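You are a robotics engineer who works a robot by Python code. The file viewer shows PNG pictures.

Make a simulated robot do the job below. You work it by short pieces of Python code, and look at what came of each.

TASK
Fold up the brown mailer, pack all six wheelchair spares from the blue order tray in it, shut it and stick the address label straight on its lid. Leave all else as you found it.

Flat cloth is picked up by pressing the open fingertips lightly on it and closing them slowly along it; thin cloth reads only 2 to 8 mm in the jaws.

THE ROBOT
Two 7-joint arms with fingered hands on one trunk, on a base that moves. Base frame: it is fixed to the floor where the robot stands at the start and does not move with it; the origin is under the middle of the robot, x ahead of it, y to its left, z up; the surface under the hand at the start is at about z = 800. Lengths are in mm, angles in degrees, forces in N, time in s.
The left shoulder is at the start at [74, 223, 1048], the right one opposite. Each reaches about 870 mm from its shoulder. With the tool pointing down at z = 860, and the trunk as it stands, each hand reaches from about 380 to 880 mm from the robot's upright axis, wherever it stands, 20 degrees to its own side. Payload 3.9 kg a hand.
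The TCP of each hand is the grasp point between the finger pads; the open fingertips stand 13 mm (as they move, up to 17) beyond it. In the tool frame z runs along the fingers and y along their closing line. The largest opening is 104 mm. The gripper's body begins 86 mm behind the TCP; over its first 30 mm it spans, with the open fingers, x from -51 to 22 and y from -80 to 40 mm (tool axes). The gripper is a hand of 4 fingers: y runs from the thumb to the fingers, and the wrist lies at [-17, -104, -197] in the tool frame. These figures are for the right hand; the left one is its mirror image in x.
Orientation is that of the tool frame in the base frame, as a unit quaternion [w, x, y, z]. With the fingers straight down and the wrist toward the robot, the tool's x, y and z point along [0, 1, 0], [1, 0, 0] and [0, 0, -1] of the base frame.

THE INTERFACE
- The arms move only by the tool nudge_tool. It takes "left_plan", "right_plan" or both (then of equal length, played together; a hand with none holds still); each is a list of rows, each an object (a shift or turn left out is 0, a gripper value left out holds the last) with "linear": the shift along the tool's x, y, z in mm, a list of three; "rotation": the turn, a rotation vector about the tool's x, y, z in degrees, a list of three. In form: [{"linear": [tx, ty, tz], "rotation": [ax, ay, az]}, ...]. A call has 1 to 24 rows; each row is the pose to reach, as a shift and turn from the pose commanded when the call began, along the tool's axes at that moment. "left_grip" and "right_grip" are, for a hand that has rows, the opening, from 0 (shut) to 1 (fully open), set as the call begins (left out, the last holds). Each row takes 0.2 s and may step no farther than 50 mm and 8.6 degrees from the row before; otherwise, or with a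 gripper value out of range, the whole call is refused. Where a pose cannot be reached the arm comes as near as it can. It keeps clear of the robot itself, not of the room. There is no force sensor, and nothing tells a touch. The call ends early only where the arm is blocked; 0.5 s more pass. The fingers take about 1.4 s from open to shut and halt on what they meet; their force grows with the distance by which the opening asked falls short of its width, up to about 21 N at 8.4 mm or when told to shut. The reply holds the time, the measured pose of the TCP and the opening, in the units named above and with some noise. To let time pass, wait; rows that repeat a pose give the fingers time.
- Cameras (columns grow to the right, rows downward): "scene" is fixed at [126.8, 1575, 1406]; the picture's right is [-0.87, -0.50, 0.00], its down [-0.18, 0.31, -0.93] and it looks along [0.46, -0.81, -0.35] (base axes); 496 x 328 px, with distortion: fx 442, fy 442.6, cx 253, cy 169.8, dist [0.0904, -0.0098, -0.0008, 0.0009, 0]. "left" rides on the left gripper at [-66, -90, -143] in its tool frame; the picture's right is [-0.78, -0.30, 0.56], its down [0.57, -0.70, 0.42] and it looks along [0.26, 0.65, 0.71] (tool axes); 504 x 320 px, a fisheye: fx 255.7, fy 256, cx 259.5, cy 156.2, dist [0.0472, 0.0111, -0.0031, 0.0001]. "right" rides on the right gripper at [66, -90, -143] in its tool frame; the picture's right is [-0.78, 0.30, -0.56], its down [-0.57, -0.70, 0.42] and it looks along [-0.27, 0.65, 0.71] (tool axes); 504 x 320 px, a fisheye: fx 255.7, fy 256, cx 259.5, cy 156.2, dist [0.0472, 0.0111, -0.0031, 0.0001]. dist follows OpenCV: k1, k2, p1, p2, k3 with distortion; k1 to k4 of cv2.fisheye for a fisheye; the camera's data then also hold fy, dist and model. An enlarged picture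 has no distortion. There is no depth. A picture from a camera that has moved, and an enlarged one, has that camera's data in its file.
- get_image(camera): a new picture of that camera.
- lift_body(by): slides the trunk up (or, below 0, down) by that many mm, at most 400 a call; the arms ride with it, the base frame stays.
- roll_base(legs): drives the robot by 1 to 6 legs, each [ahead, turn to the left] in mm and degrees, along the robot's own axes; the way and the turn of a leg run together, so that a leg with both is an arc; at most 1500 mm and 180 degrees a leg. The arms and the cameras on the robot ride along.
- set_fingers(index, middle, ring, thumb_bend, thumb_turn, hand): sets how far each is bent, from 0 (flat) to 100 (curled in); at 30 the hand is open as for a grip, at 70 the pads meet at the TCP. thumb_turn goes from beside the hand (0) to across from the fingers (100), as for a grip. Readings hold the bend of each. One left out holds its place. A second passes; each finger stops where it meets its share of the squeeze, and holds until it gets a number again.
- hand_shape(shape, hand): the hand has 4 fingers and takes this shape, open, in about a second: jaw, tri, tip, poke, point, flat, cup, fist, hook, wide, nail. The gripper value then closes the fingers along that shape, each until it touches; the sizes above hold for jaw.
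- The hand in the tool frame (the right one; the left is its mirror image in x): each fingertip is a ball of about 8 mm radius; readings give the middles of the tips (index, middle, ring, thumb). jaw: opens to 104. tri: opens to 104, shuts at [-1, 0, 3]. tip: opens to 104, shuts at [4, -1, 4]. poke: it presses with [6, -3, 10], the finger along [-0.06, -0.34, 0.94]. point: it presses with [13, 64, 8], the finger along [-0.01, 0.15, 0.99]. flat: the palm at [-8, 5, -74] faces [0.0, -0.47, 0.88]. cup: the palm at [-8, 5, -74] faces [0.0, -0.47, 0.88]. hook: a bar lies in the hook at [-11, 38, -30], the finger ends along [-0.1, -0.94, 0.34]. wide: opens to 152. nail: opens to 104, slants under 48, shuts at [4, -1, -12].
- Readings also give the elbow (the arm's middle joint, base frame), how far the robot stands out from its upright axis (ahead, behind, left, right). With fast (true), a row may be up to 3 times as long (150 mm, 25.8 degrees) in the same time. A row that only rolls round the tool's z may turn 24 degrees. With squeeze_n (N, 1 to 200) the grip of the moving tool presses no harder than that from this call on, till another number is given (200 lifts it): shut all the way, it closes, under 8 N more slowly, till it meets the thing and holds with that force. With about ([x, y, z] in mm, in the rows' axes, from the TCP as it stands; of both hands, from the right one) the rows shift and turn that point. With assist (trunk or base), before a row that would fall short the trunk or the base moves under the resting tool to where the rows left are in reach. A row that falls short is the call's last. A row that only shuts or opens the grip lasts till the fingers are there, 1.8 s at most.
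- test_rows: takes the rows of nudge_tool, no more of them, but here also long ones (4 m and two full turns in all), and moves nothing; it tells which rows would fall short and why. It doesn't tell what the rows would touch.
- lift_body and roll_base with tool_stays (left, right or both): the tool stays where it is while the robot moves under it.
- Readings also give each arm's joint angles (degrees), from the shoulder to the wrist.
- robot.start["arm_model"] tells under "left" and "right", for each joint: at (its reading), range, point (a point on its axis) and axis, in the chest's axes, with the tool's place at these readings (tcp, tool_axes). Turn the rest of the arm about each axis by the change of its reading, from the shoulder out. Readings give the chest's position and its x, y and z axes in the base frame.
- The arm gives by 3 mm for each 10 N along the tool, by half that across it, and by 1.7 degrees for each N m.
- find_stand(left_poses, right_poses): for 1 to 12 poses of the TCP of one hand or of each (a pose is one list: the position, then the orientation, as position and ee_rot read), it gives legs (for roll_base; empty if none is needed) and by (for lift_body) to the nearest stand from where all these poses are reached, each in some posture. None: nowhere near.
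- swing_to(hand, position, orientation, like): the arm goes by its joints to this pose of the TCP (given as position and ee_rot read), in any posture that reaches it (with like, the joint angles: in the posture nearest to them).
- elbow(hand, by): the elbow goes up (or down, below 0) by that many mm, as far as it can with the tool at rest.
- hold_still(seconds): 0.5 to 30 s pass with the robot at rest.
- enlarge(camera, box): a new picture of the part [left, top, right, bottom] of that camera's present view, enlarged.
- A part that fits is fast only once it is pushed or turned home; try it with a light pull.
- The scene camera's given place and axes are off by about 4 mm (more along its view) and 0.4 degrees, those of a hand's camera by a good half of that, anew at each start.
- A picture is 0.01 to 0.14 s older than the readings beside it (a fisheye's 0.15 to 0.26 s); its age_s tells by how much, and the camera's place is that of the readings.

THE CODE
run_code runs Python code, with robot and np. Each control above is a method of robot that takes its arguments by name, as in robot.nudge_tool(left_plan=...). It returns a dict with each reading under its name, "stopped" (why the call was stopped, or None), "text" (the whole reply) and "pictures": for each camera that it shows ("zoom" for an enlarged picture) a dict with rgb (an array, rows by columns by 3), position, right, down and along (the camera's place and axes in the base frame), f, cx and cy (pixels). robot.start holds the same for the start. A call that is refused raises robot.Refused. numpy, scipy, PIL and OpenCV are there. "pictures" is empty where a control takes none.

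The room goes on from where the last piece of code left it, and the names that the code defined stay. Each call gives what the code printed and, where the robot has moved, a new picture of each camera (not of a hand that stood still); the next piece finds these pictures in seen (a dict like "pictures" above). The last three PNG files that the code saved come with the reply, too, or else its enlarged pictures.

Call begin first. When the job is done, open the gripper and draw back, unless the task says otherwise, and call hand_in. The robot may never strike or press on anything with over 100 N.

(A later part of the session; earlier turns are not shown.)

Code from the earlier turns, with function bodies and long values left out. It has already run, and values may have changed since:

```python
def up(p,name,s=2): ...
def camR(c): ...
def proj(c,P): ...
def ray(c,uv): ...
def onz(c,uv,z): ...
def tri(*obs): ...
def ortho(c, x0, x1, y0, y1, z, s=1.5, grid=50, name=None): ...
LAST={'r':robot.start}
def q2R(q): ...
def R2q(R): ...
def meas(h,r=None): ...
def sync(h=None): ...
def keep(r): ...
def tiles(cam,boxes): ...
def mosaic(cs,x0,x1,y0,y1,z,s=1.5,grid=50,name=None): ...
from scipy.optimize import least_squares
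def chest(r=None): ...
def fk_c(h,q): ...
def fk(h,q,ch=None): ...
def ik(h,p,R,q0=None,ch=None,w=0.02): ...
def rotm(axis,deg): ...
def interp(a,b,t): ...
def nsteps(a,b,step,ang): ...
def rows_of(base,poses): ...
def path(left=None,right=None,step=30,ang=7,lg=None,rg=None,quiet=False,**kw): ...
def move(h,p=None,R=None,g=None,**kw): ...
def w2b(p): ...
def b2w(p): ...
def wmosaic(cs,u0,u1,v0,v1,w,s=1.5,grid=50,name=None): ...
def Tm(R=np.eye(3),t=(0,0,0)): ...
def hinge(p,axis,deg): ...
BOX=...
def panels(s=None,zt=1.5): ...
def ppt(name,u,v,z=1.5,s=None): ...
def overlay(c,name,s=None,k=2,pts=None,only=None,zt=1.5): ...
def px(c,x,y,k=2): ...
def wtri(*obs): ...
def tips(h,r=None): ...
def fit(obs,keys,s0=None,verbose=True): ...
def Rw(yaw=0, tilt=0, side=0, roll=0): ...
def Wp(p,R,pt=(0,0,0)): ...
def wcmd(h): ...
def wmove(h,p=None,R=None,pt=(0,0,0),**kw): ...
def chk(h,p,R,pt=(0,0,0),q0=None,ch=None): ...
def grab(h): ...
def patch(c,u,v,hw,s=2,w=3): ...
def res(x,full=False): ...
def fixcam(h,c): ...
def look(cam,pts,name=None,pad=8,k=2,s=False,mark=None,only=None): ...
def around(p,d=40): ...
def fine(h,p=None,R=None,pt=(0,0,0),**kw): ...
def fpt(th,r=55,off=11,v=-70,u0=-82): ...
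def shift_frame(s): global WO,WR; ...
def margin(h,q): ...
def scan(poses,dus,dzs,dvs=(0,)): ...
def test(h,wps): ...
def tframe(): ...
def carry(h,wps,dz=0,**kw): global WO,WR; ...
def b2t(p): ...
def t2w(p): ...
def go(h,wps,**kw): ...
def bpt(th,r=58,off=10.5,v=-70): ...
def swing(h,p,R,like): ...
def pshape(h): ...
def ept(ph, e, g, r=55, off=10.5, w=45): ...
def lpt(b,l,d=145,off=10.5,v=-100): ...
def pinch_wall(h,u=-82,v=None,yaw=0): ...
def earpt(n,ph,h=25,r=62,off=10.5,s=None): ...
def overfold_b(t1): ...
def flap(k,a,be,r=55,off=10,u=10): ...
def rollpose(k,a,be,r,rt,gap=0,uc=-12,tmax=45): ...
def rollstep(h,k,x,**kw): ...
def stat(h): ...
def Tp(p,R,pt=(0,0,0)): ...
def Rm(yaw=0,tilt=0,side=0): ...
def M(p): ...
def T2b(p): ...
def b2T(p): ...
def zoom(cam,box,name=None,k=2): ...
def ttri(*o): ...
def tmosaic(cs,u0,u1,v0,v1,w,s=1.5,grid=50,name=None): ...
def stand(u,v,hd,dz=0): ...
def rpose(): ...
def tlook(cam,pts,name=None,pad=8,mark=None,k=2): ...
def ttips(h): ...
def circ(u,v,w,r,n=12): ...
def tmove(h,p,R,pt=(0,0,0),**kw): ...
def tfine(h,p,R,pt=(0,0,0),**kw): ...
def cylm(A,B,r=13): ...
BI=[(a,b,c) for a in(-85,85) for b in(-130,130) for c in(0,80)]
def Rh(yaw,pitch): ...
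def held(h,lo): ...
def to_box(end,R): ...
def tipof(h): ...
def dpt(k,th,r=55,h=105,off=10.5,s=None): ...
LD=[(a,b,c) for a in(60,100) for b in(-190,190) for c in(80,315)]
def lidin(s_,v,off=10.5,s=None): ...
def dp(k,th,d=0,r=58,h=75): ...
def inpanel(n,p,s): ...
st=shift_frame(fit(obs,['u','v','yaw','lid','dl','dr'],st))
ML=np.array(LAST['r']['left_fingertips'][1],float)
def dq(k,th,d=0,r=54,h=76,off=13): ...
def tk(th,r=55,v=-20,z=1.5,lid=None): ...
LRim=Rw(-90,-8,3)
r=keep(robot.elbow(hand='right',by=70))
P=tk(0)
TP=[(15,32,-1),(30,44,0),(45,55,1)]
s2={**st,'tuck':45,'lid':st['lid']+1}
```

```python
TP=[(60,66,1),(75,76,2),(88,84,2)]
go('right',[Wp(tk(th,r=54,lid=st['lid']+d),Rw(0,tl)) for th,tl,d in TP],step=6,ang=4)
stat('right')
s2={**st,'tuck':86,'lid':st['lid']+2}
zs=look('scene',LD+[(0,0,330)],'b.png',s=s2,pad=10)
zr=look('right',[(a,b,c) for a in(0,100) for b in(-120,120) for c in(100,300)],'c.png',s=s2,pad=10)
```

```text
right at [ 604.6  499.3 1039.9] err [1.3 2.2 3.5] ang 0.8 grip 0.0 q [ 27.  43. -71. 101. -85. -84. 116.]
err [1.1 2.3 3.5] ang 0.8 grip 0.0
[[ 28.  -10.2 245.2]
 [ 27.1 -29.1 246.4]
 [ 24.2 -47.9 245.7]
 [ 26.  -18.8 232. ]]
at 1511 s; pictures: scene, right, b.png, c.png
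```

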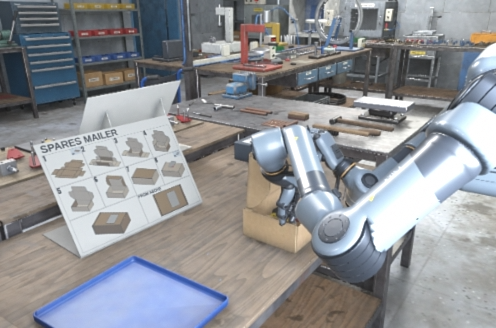

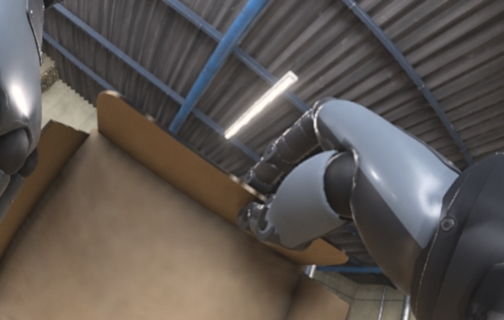

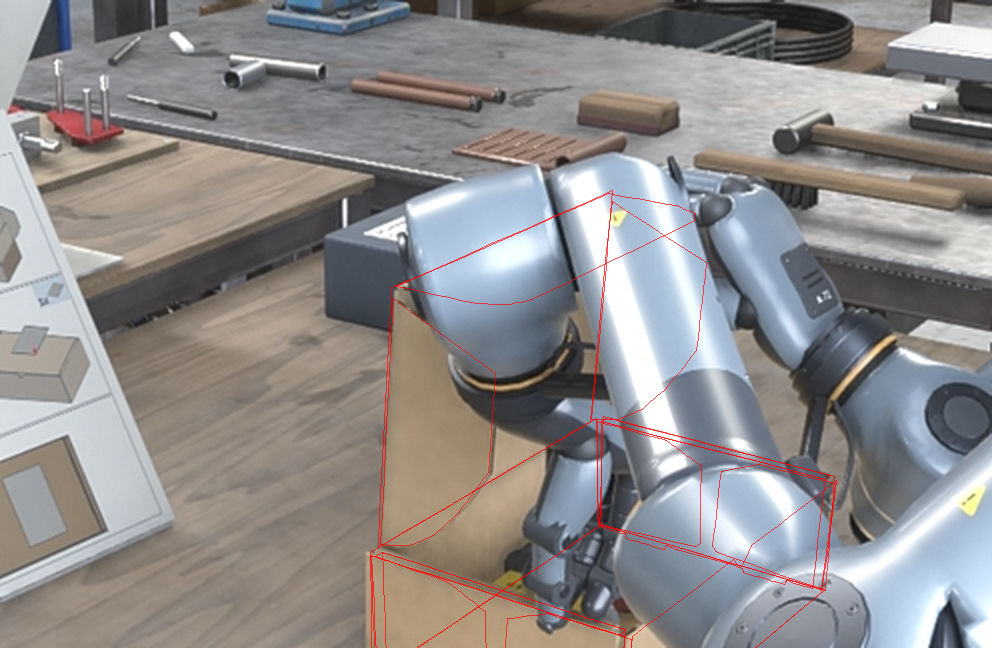

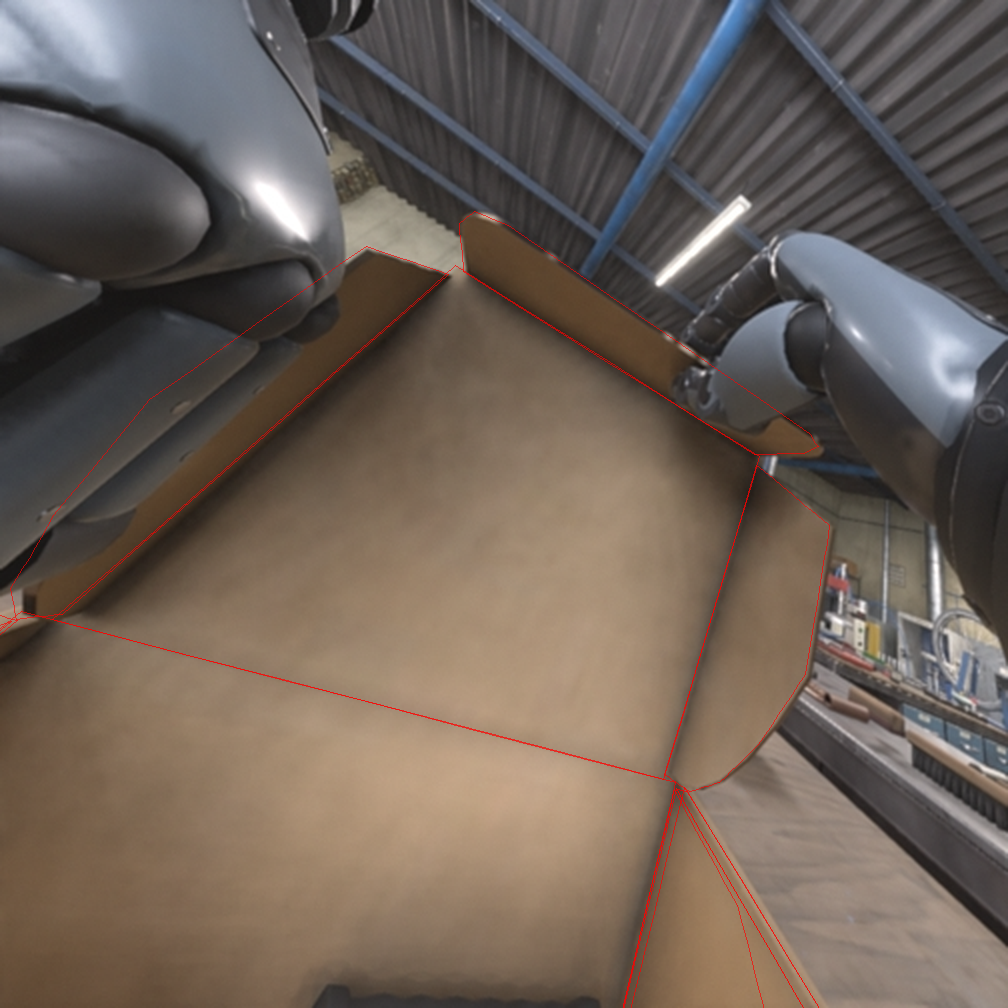

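```python
go('right',[Wp(tk(th,r=54,lid=st['lid']+d),Rw(0,tl)) for th,tl,d in [(72,72,2),(60,60,2)]],step=8,ang=5)
move('right',g=0.4,squeeze_n=200); keep(robot.hold_still(seconds=0.5))
p,R=wcmd('right')
go('right',[Wp(p-50*R[:,2],R),Wp(p-50*R[:,2]+[10,-30,25],Rw(10,30))],step=20,ang=6)
keep(robot.hold_still(seconds=1))
s2={**st,'tuck':60,'lid':st['lid']+2}
zs=look('scene',LD+[(0,0,330)],'b.png',s=s2,pad=10)
zr=look('right',[(a,b,c) for a in(0,100) for b in(-120,120) for c in(80,300)],'c.png',s=s2,pad=10)
print(wcmd('right')[0],LAST['r']['right_fingertips'])
```

```text
right at [ 612.1  497.2 1061. ] err [ 3.2  0.7 -0.9] ang 0.4 grip 0.0 q [ 25.  44. -63. 120. -57. -77.  93.]
right at [ 611.7  496.4 1060.8] err [ 2.8 -0.1 -1.1] ang 0.2 grip 39.9 q [ 25.  44. -63. 120. -57. -78.  94.]
right at [ 574.5  469.7 1112.7] err [ 2.  -0.6  0.8] ang 0.5 grip 39.9 q [ 21.  42. -38. 144.  -5. -85.  56.]
[ -5.3 -50.  312.2] [[8.5, 28.6, 4.2], [-11.8, 28.7, 3.2], [-31.8, 28.2, 1.3], [0.5, -29.2, 3.3]]
at 1518 s; pictures: scene, right, b.png, c.png
```

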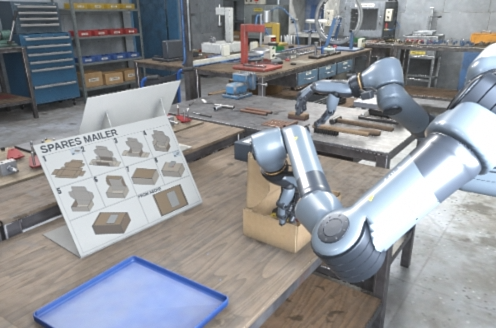

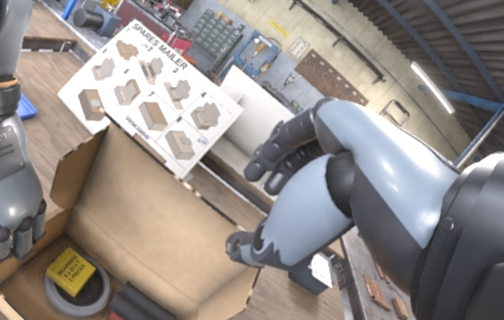

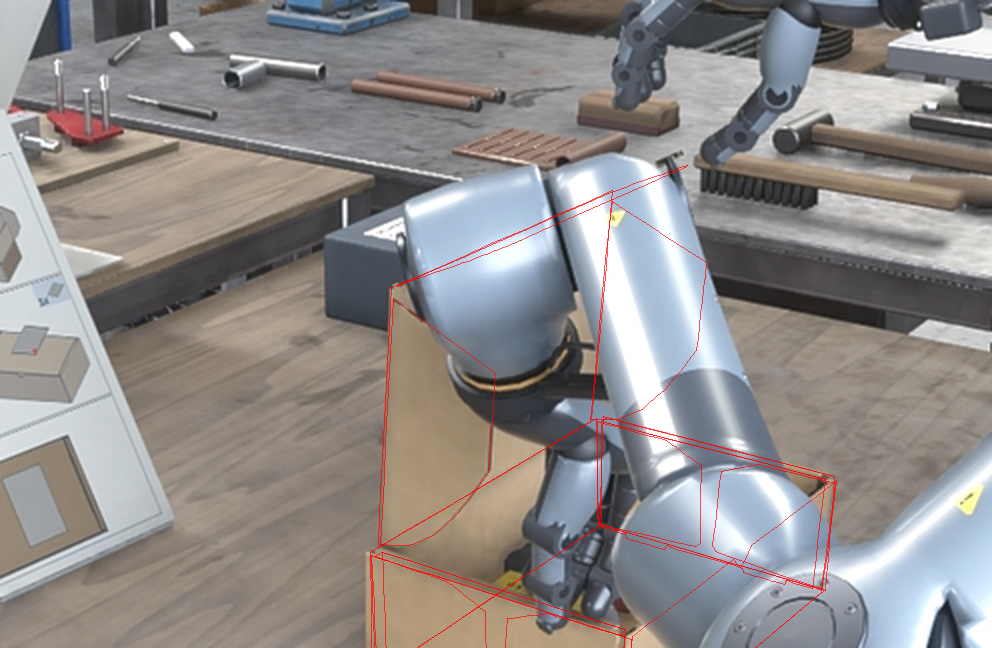

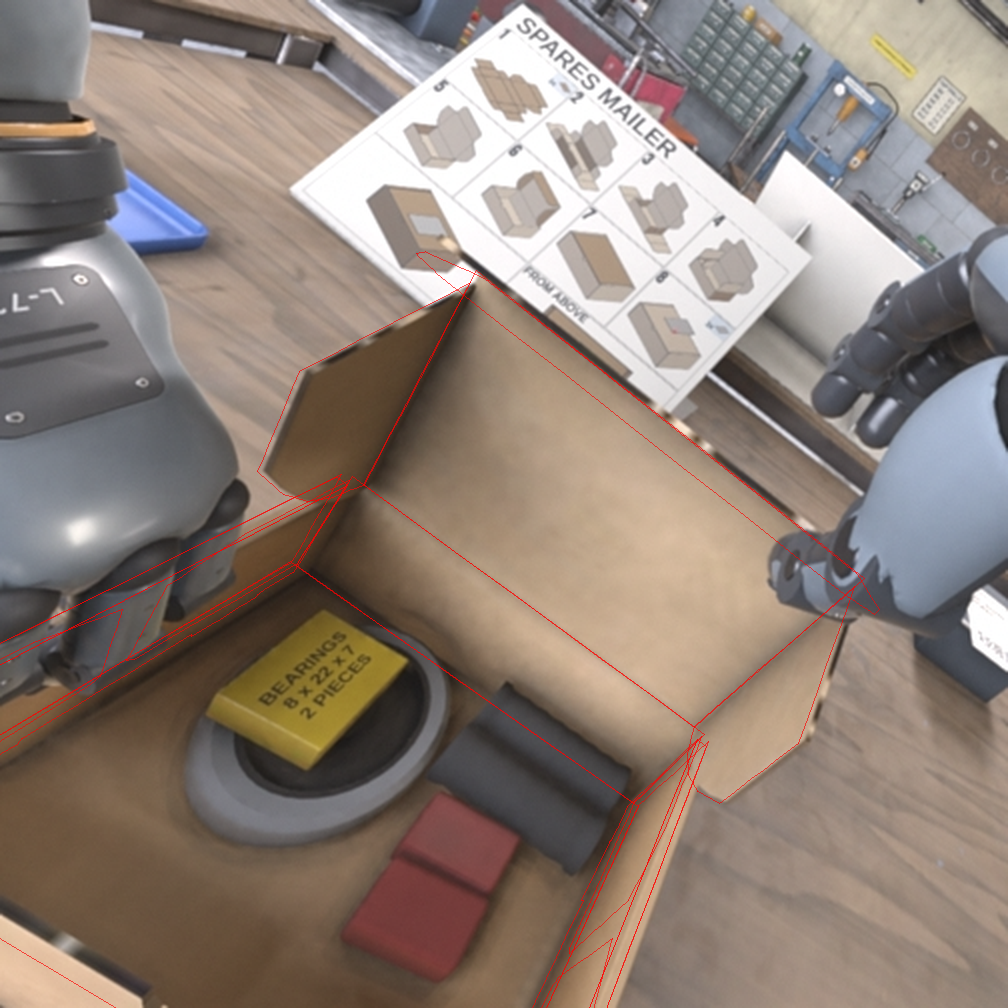

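```python
st.update(tuck=54,lid=6)
wmove('left',(-45,128,115),LRim,ML,step=10)
go('left',[Wp((-40,260,150),Rw(-85,-5),ML)],step=30)
pshape('left'); r=keep(robot.set_fingers(index=0,hand='left')); r=keep(robot.hold_still(seconds=1)); TL_=tipof('left'); print(TL_)
RSt=Rw(-88,-10)
go('left',[Wp((100,200,110),RSt,TL_),Wp((112,150,70),RSt,TL_),Wp((110,102,42),RSt,TL_)],step=25)
fine('left',(99,102,42),RSt,TL_,step=6); print(tips('left'))
move('right',g=0.57,quiet=True); keep(robot.hold_still(seconds=0.5)); print(LAST['r']['right_fingertips'])
TH=np.array(LAST['r']['right_fingertips'][3],float)+[0,2,0]
RC=Rw(0,25); VT=45
def th_pt(lid,th,r=42,off=10.5,b=87,v=VT): return ppt('tuck',319+r,v,1.5-off,{**st,'b':b,'lid':lid,'tuck':th})
CP=[(6,54,87),(14,60,87),(24,64,87),(35,68,88),(46,74,89),(51,86,90),(55,99,90),(63,102,90),(68,101,90)]
q=None
for l,t,b in CP: q=chk('right',th_pt(l,t,b=b),RC,TH,q0=q)
go('right',[Wp(th_pt(6,54,off=40)+[0,0,10],RC,TH)],step=25)
zl=look('left',BI+[(0,120,300),(90,120,250)],'a.png',s=st,pad=10)
zs=look('scene',LD+BI+[(0,0,330)],'b.png',s=st,pad=10)
```

```text
left at [545.3 666.4 921. ] err [2.7 0.2 0.7] ang 0.5 grip 12.9 q [ 30.  43. -36. 117.  72. -84. -39.]
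left at [565.3 797.7 957.6] err [4.1 1.4 2.4] ang 0.4 grip 13.0 q [ 23.  54. -17. 113.  88. -89. -50.]
[[-18.2, 97.0, -24.8], [10.8, -7.6, -55.1], [29.8, -9.5, -61.2], [-18.0, 29.8, -25.8]] [0.0, 100.0, 100.0, 100.0, 87.0]
[-16.5  98.2 -27.2]
left at [729.5 707.3 831.2] err [ 1.7 -1.3 -0.8] ang 0.2 grip 53.0 q [ 56.  21. -38.  45.  74. -78. -74.]
left at [716.4 710.2 831.1] err [-0.4  0.3 -0.9] ang 0.1 grip 53.0 q [ 53.  23. -38.  53.  74. -79. -71.]
[[ 98.4 102.3  41.2]
 [122.4 202.5  87. ]
 [141.3 204.   93.3]
 [ 94.6 169.8  51.6]]
[[10.0, 37.2, 4.3], [-10.1, 36.9, 3.7], [-32.8, 37.7, 1.0], [0.5, -38.1, 3.1]]
right [ 48.  45. 270.] q [ 40.  22. -46. 114. -10. -93.  62.] err 0.0 0.0 elbow [-206. -248.  242.]
right [ 19.  45. 259.] q [ 37.  22. -49. 118. -13. -96.  63.] err 0.0 0.0 elbow [-218. -254.  231.]
right [-12.  45. 242.] q [ 33.  23. -53. 122. -17. -97.  65.] err 0.0 0.0 elbow [-234. -261.  219.]
right [-45.  45. 215.] q [ 29.  24. -58. 125. -22. -98.  69.] err 0.0 0.0 elbow [-255. -272.  207.]
right [-71.  45. 181.] q [ 25.  26. -63. 126. -28. -96.  73.] err 0.0 0.0 elbow [-276. -284.  197.]
right [-78.  45. 156.] q [ 23.  27. -66. 124. -30. -94.  76.] err 0.0 0.0 elbow [-286. -292.  194.]
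right [-76.  45. 138.] q [ 22.  27. -67. 122. -31. -92.  78.] err 0.0 0.0 elbow [-291. -296.  193.]
right [-81.  45. 114.] q [ 20.  28. -68. 120. -33. -90.  81.] err 0.0 0.0 elbow [-299. -301.  190.]
right [-84.  45. 100.] q [ 19.  28. -69. 118. -34. -88.  82.] err 0.0 0.0 elbow [-303. -303.  189.]
right at [ 685.   553.4 1122.1] err [ 1.8  0.2 -0.3] ang 0.1 grip 58.0 q [ 46.  22. -44. 111.  -6. -95.  60.]
at 1536 s; pictures: scene, right, left, a.png, b.png
```

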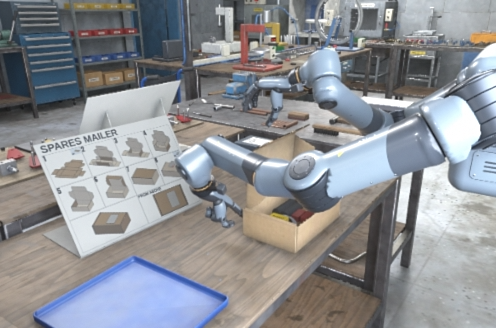

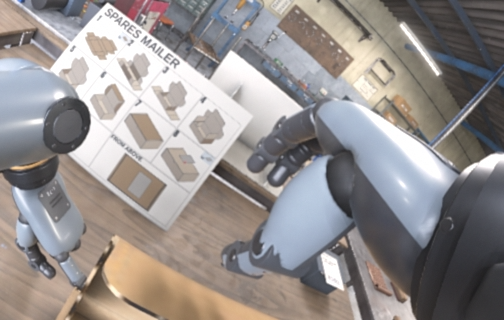

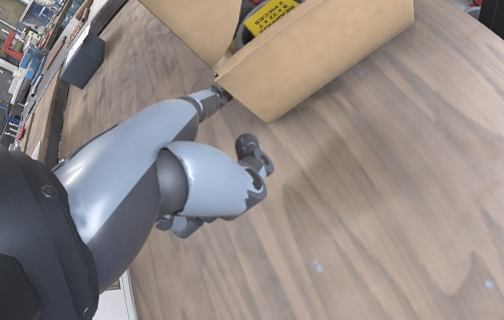

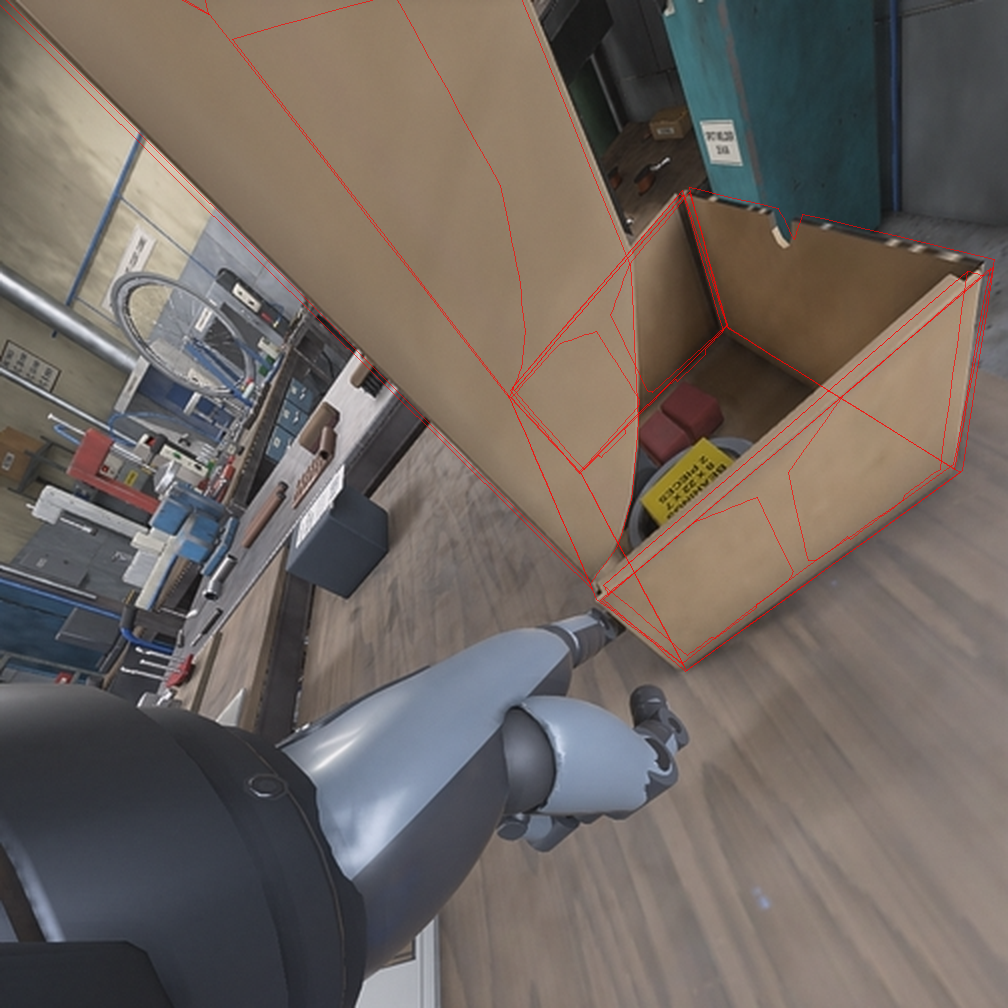

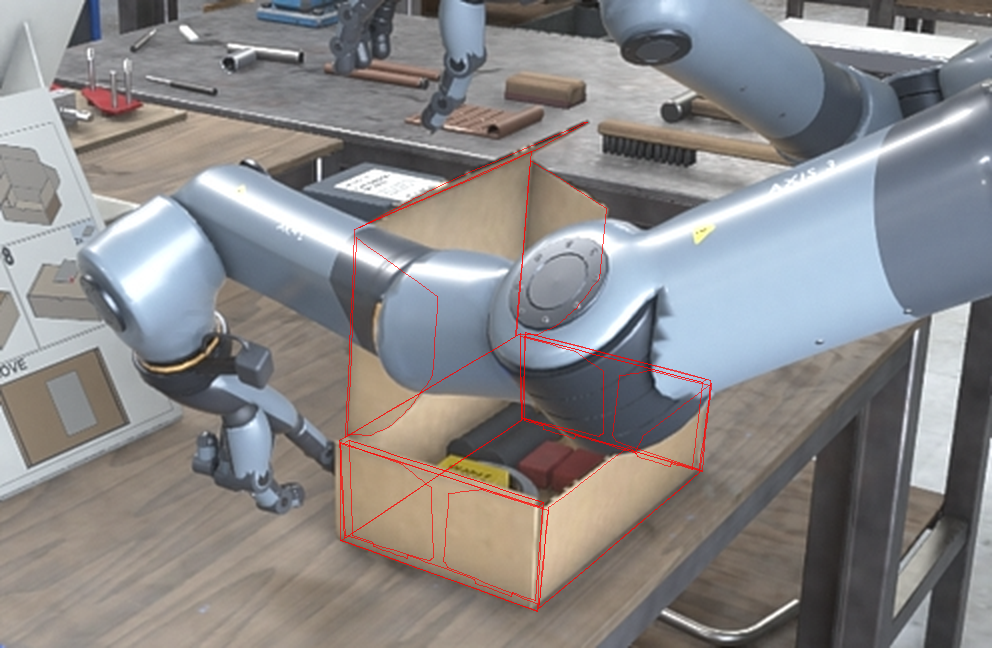

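```python
go('right',[Wp(th_pt(6,54,off=13),RC,TH)]+[Wp(th_pt(l,t,b=b),RC,TH) for l,t,b in CP[1:5]],step=7)
stat('right')
s2={**st,'lid':46,'tuck':74,'b':89}
zl=look('left',BI+[(-60,120,200),(90,120,150)],'a.png',s=s2,pad=10)
zs=look('scene',BI+[(-100,0,230),(0,120,230)],'b.png',s=s2,pad=10)
zr=look('right',[(a,b,c) for a in(-90,40) for b in(-125,125) for c in(60,200)],'c.png',s=s2,pad=10)
```

```text
right at [ 550.7  568.7 1000.6] err [1.9 0.7 2.1] ang 0.3 grip 59.8 q [ 26.  26. -64. 125. -26. -97.  73.]
err [1.8 0.9 2.1] ang 0.3 grip 59.8
[[ -2.2  55.6 212.6]
 [ -2.6  35.5 213. ]
 [ -2.9  12.8 215.8]
 [-71.9  45.4 181.4]]
at 1543 s; pictures: scene, right, a.png, b.png, c.png
```

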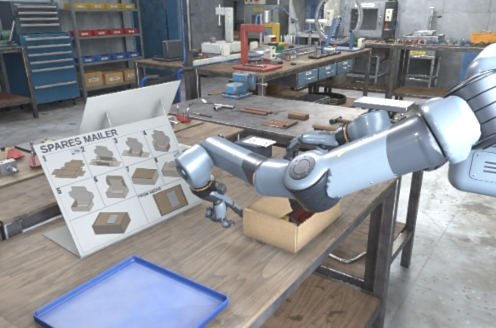

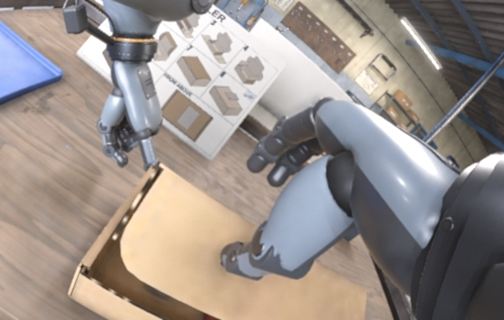

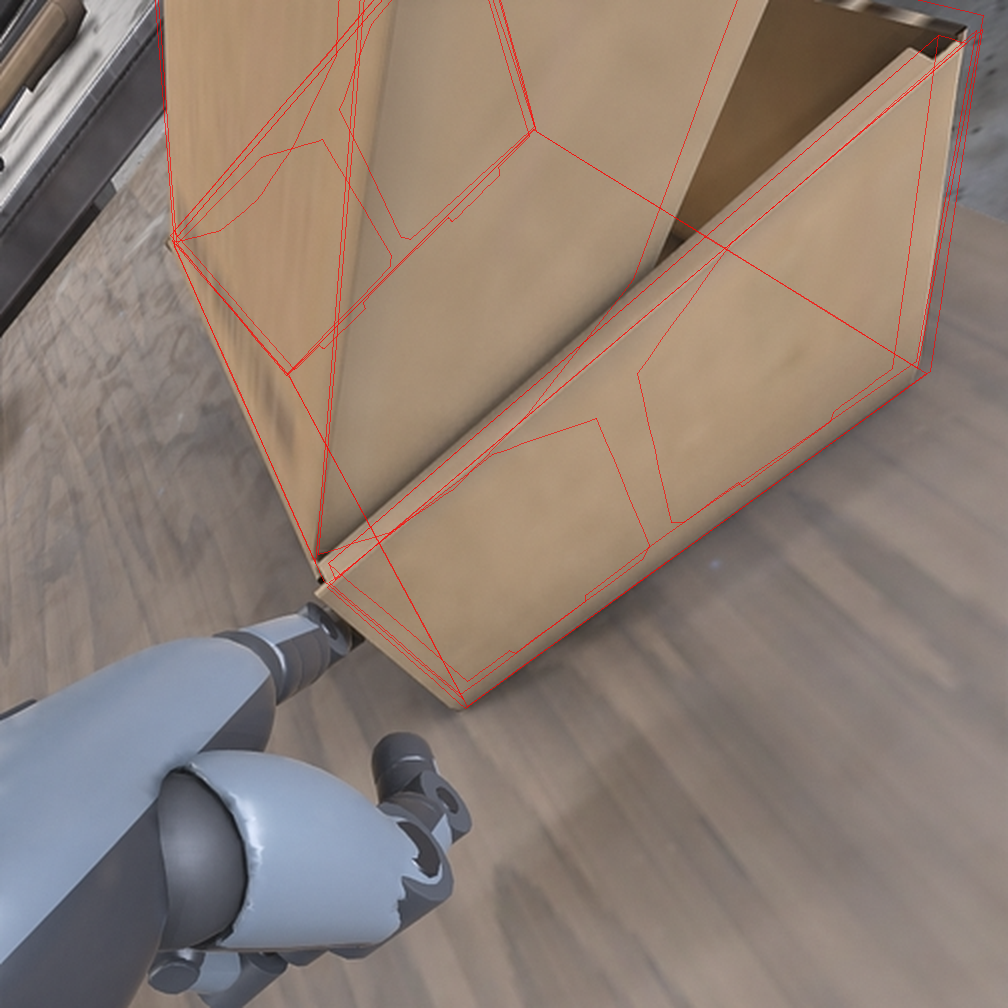

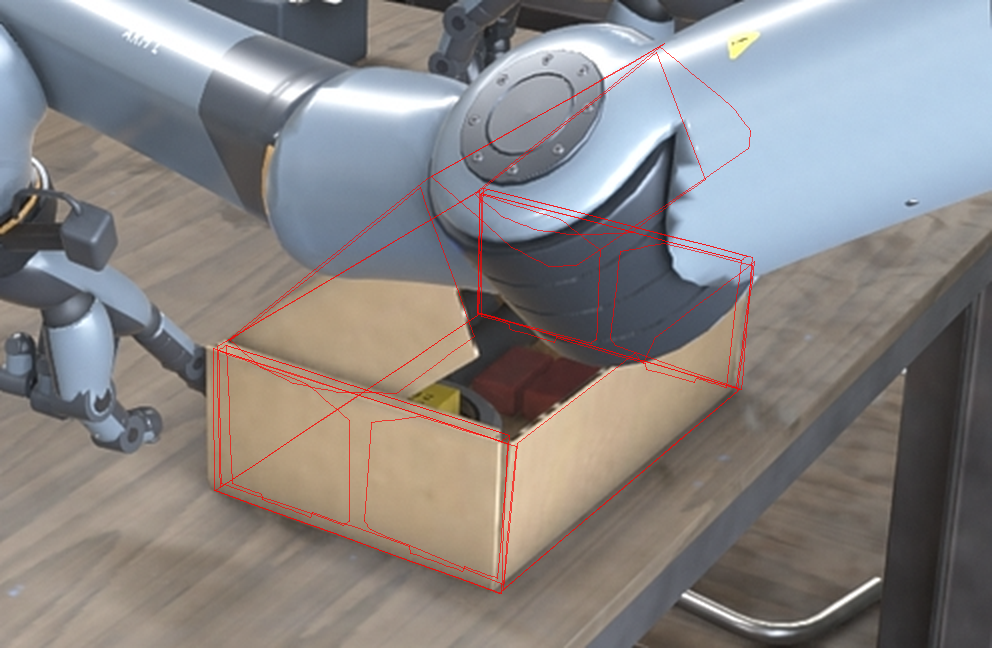

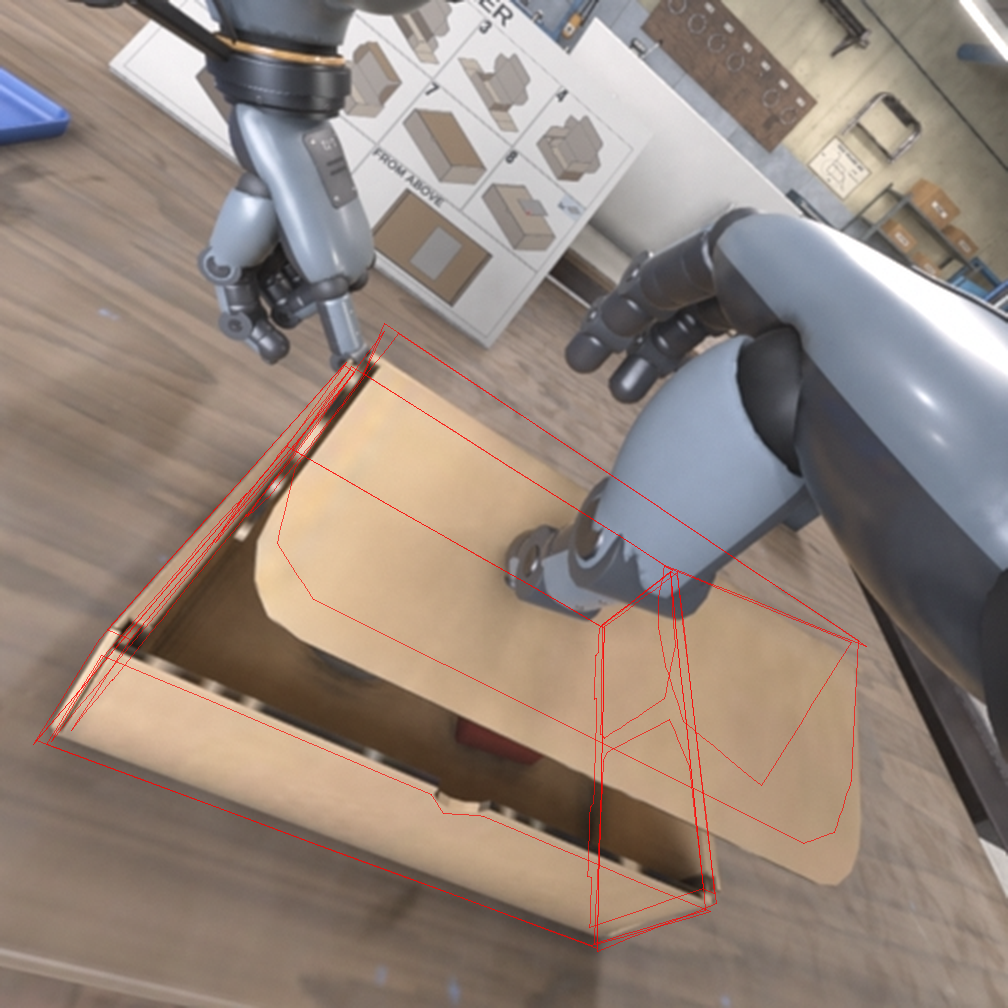

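```python
def fit2(obs,edges,keys,s0):
    def f(x):
        M=panels({**s0,**dict(zip(keys,x))})[0]; e=[]
        for c,X,Y,n,u,v,z in obs:
            P=w2b((M[n]@[u,v,z,1])[:3]); d=ray(c,(X/2-.5,Y/2-.5)); q=P-np.array(c['position']); e+=list(q-d*(q@d))
        for c,X,Y,n,a,b in edges:
            A=w2b((M[n]@[*a,1])[:3]); B=w2b((M[n]@[*b,1])[:3]); d=ray(c,(X/2-.5,Y/2-.5)); m=np.cross(d,B-A); m/=np.linalg.norm(m); e+=[m@(A-np.array(c['position'])),0,0]
        return np.array(e)
    x0=np.array([{**BOX,**s0}[k] for k in keys],float)
    s=least_squares(lambda x:np.r_[f(x),2e-2*(x-x0)],x0); out={**s0,**{k:round(float(x),1) for k,x in zip(keys,s.x)}}
    print({k:out[k] for k in keys},'res',np.linalg.norm(f(s.x).reshape(-1,3),axis=1)); return out
TE=((392,-90,0),(392,90,0)); FE=((-160,-120,1.5),(-160,120,1.5)); DE=((230,186,0),(288.5,186,0))
s3=fit2([(zl,460,710,'sl',83,128.5,0),(zl,918,371,'sl',-83,128.5,0),(zl,316,594,'sl',83,207,0),(zr,55,733,'sl',-83,128.5,0),(zr,603,938,'sr',-83,-128.5,0),(zs,477,357,'dl',288.5,186,0),(zs,495,588,'sl',-83,128.5,0),(zr,368,357,'lid',319.5,117.5,1.5)],
        [(zr,400,680,'tuck',*TE),(zr,700,823,'tuck',*TE),(zr,240,702,'f',*FE),(zr,630,863,'f',*FE),(zl,715,125,'dl',*DE),(zl,885,13,'f',*FE)],['u','v','yaw','f','lid','tuck'],s2)
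overlay(zr,'c.png',s3)
print(inpanel('tuck',tips('right')[3],s3))
```

```text
{'u': 4.1, 'v': -2.7, 'yaw': 0.4, 'f': 86.8, 'lid': 50.8, 'tuck': 57.7} res [1.2 1.3 0.4 1.9 1.2 0.9 1.4 1.  0.3 0.3 0.4 0.  0.6 0.5]
[355.   48.6  -9.1]
at 1543 s; pictures: c.png
```

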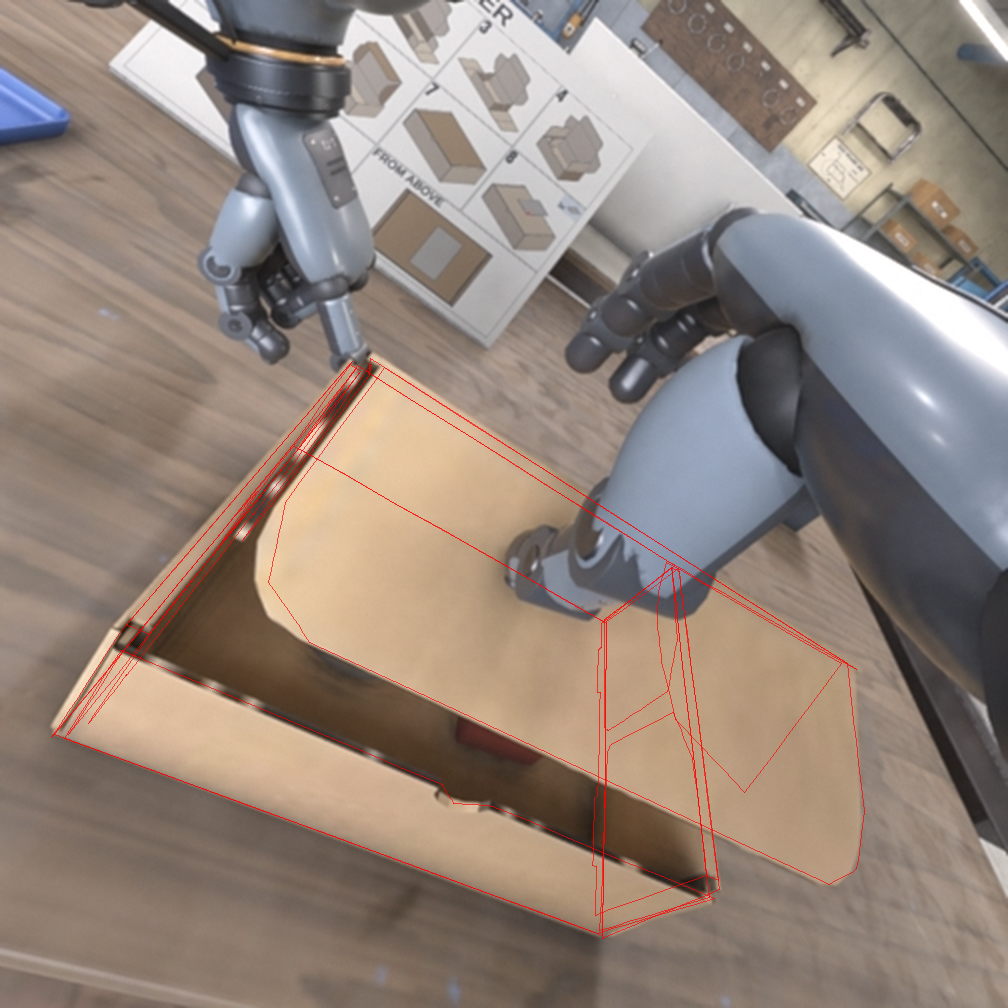

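```python
st=shift_frame(s3); st['f']=87
TH=np.array(LAST['r']['right_fingertips'][3],float); VT=tips('right')[3][1]
def th_pt(lid,th,r=37,off=11,b=89): return ppt('tuck',319+r,VT,1.5-off,{**st,'b':b,'lid':lid,'tuck':th})
print(th_pt(50.8,57.7),tips('right')[3])
go('right',[Wp(th_pt(l,t,off=o),RC,TH) for l,t,o in [(50.5,70,11),(51,84,11.5),(53,98,12)]],step=4)
stat('right')
s2={**st,'lid':53,'tuck':98}
zl=look('left',BI+[(-60,120,200),(90,120,150)],'a.png',s=s2,pad=10)
zs=look('scene',BI+[(-100,0,230),(0,120,230)],'b.png',s=s2,pad=10)
zr=look('right',[(a,b,c) for a in(-90,40) for b in(-125,125) for c in(60,200)],'c.png',s=s2,pad=10)
```

```text
box in table frame [ 21.4 100.4   0. ] yaw -0.4
[-76.7  48.6 181.5] [-75.6  48.6 181.4]
right at [555.5 569.2 971.8] err [0.1 0.9 1.1] ang 0.5 grip 60.9 q [ 24.  27. -64. 122. -27. -93.  76.]
err [-0.   0.9  1.1] ang 0.5 grip 60.9
[[ -1.2  59.6 183.7]
 [ -1.6  39.5 184.1]
 [ -1.9  16.8 187. ]
 [-71.9  49.5 152.6]]
at 1546 s; pictures: scene, right, a.png, b.png, c.png
```

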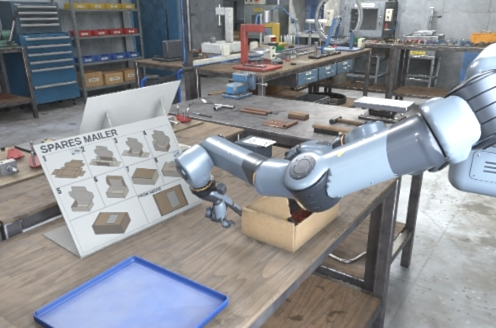

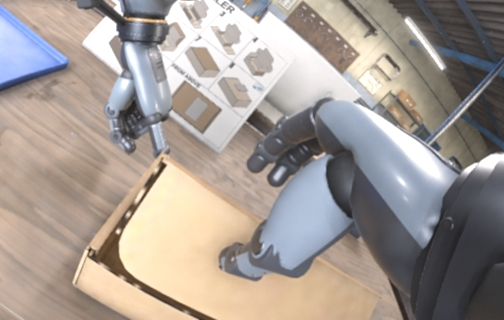

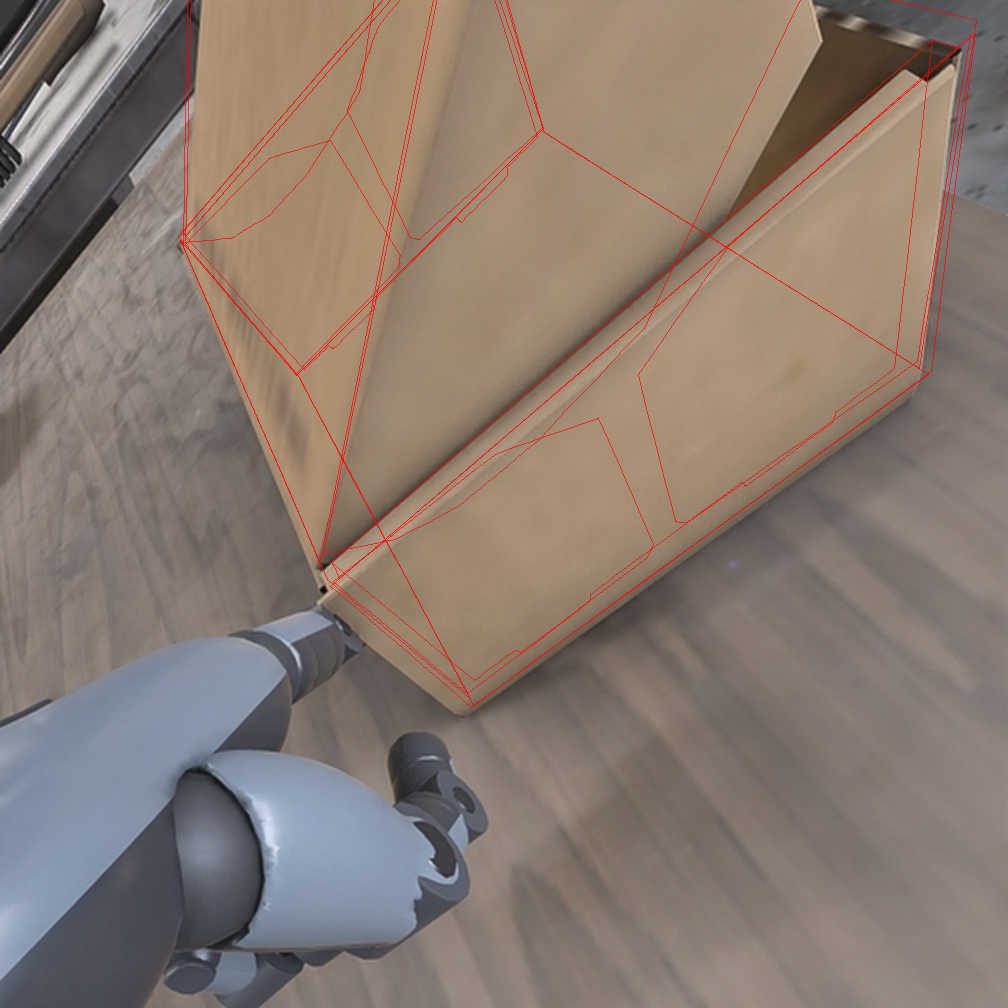

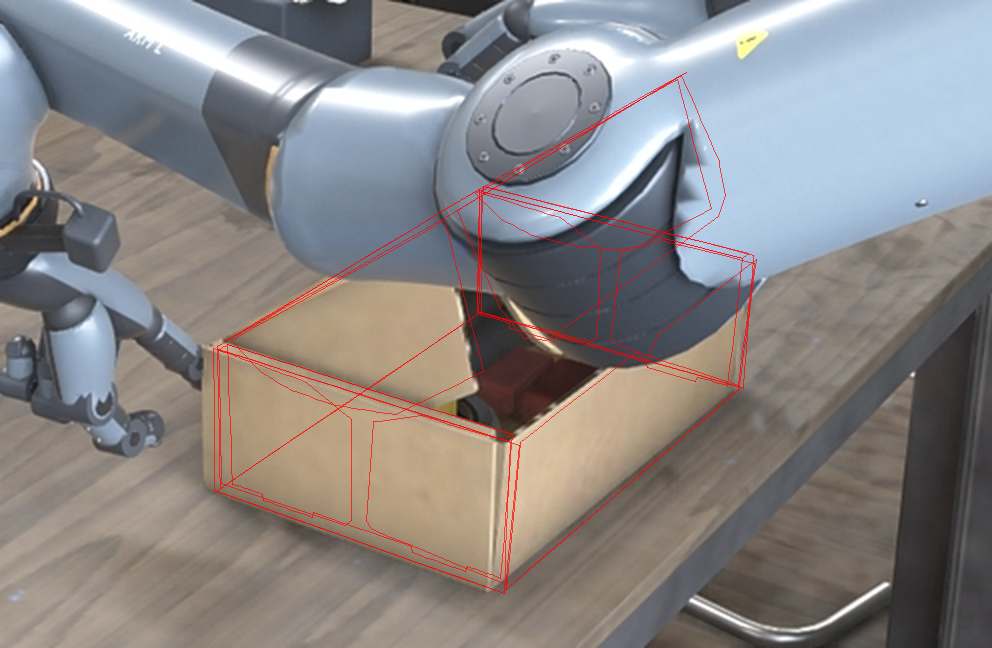

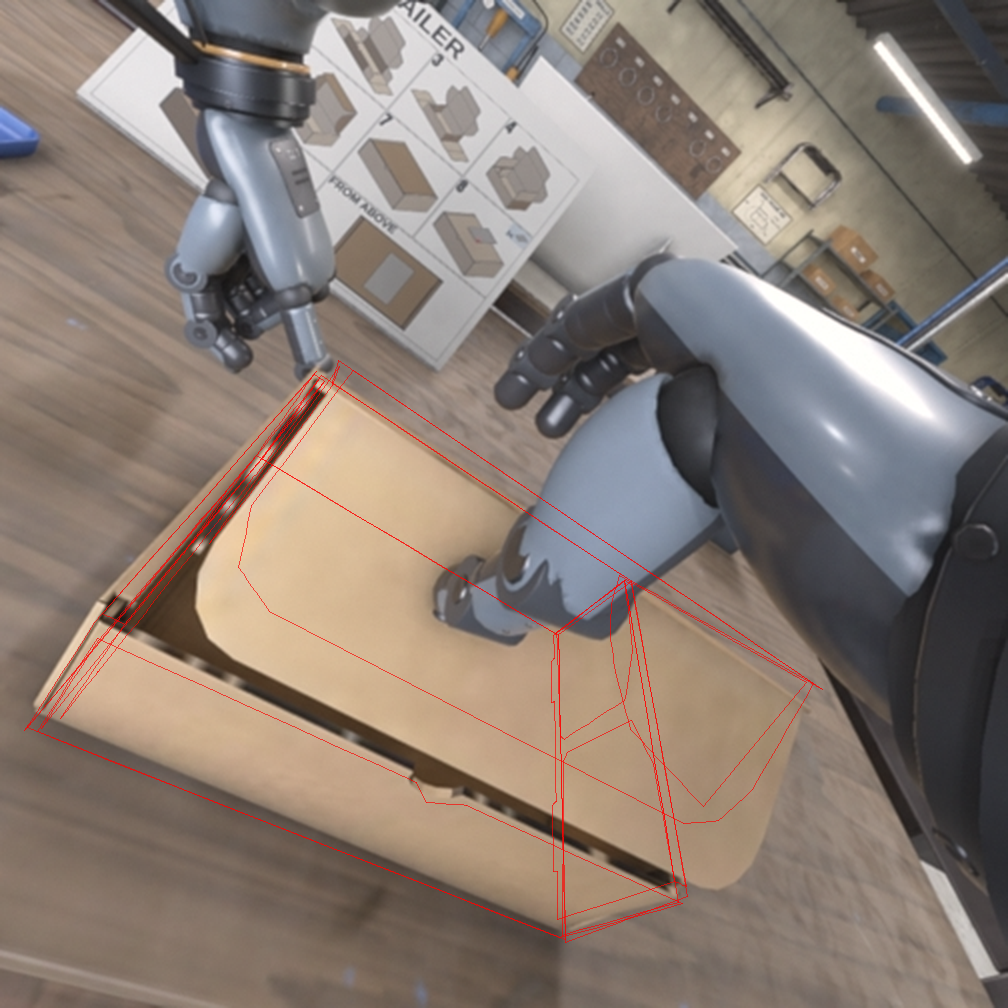

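```python
s3=fit2([(zl,462,718,'sl',83,128.5,0),(zl,914,396,'sl',-83,128.5,0),(zl,321,604,'sl',83,207,0),(zr,35,708,'sl',-83,128.5,0),(zr,566,932,'sr',-83,-128.5,0),(zs,478,391,'dl',288.5,186,0),(zs,490,592,'sl',-83,128.5,0),(zr,322,378,'lid',319.5,117.5,1.5),(zl,822,41,'dl',288.5,186,0)],
        [(zr,300,690,'tuck',*TE),(zr,600,832,'tuck',*TE),(zr,230,682,'f',*FE),(zr,600,857,'f',*FE),(zl,780,118,'dl',*DE),(zl,890,30,'f',*FE)],['u','v','yaw','f','lid','tuck'],s2)
overlay(zr,'c.png',s3)
print(inpanel('tuck',tips('right')[3],s3)); stat('left'); print(inpanel('b',tips('left')[0],s3))
```

```text
{'u': 4.3, 'v': 0.8, 'yaw': -0.3, 'f': 86.6, 'lid': 56.8, 'tuck': 79.0} res [0.4 2.1 0.7 1.8 0.3 2.3 0.7 0.8 2.1 0.4 0.4 0.2 0.4 1.2 0.8]
[350.6  48.3  -6.9]
err [-0.5  0.8 -0.9] ang 0.4 grip 55.4
[[ 95.6 102.   43.8]
 [119.6 204.9  87. ]
 [138.6 206.3  93.3]
 [ 92.  172.2  51.6]]
[124.5 101.6  -6.5]
at 1546 s; pictures: c.png
```

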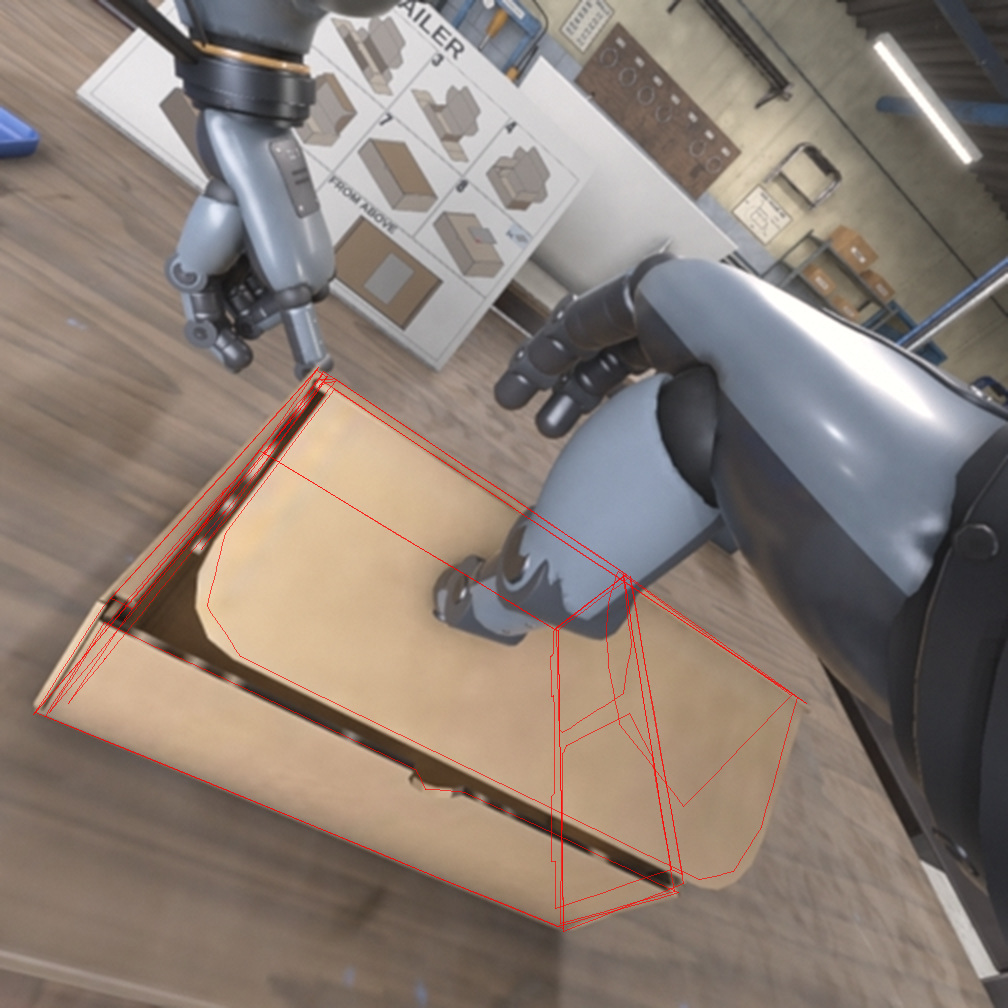

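```python
st=shift_frame(s3); st['f']=87
TH=np.array(LAST['r']['right_fingertips'][3],float); VT=tips('right')[3][1]
e0=tips('right')[3]-(wcmd('right')[0]+wcmd('right')[1]@TH); print(e0,th_pt(56.8,79,31.6,8.4),tips('right')[3])
go('right',[Wp(th_pt(l,t,r,8.2)-e0,RC,TH) for l,t,r in [(56.5,86,30.5),(56,93,29.5)]],step=3)
stat('right')
s2={**st,'lid':56,'tuck':93}
zl=look('left',BI+[(-60,120,200),(90,120,150)],'a.png',s=s2,pad=10)
zs=look('scene',BI+[(-100,0,230),(0,120,230)],'b.png',s=s2,pad=10)
zr=look('right',[(a,b,c) for a in(-90,40) for b in(-125,125) for c in(60,200)],'c.png',s=s2,pad=10)
```

```text
box in table frame [ 25.7 101.1   0. ] yaw -0.7
[-0.1  0.7  1.4] [-76.5  48.3 152.6] [-76.5  48.3 152.6]
right at [561.8 566.8 968.8] err [-0.5 -0.6  0.7] ang 0.8 grip 58.1 q [ 25.  28. -64. 122. -26. -92.  76.]
err [-0.5 -0.6  0.7] ang 0.8 grip 58.1
[[  0.7  57.1 180.6]
 [  0.4  37.  181.1]
 [  0.3  14.3 183.9]
 [-67.9  45.4 150.8]]
at 1547 s; pictures: scene, right, left, a.png, b.png, c.png
```

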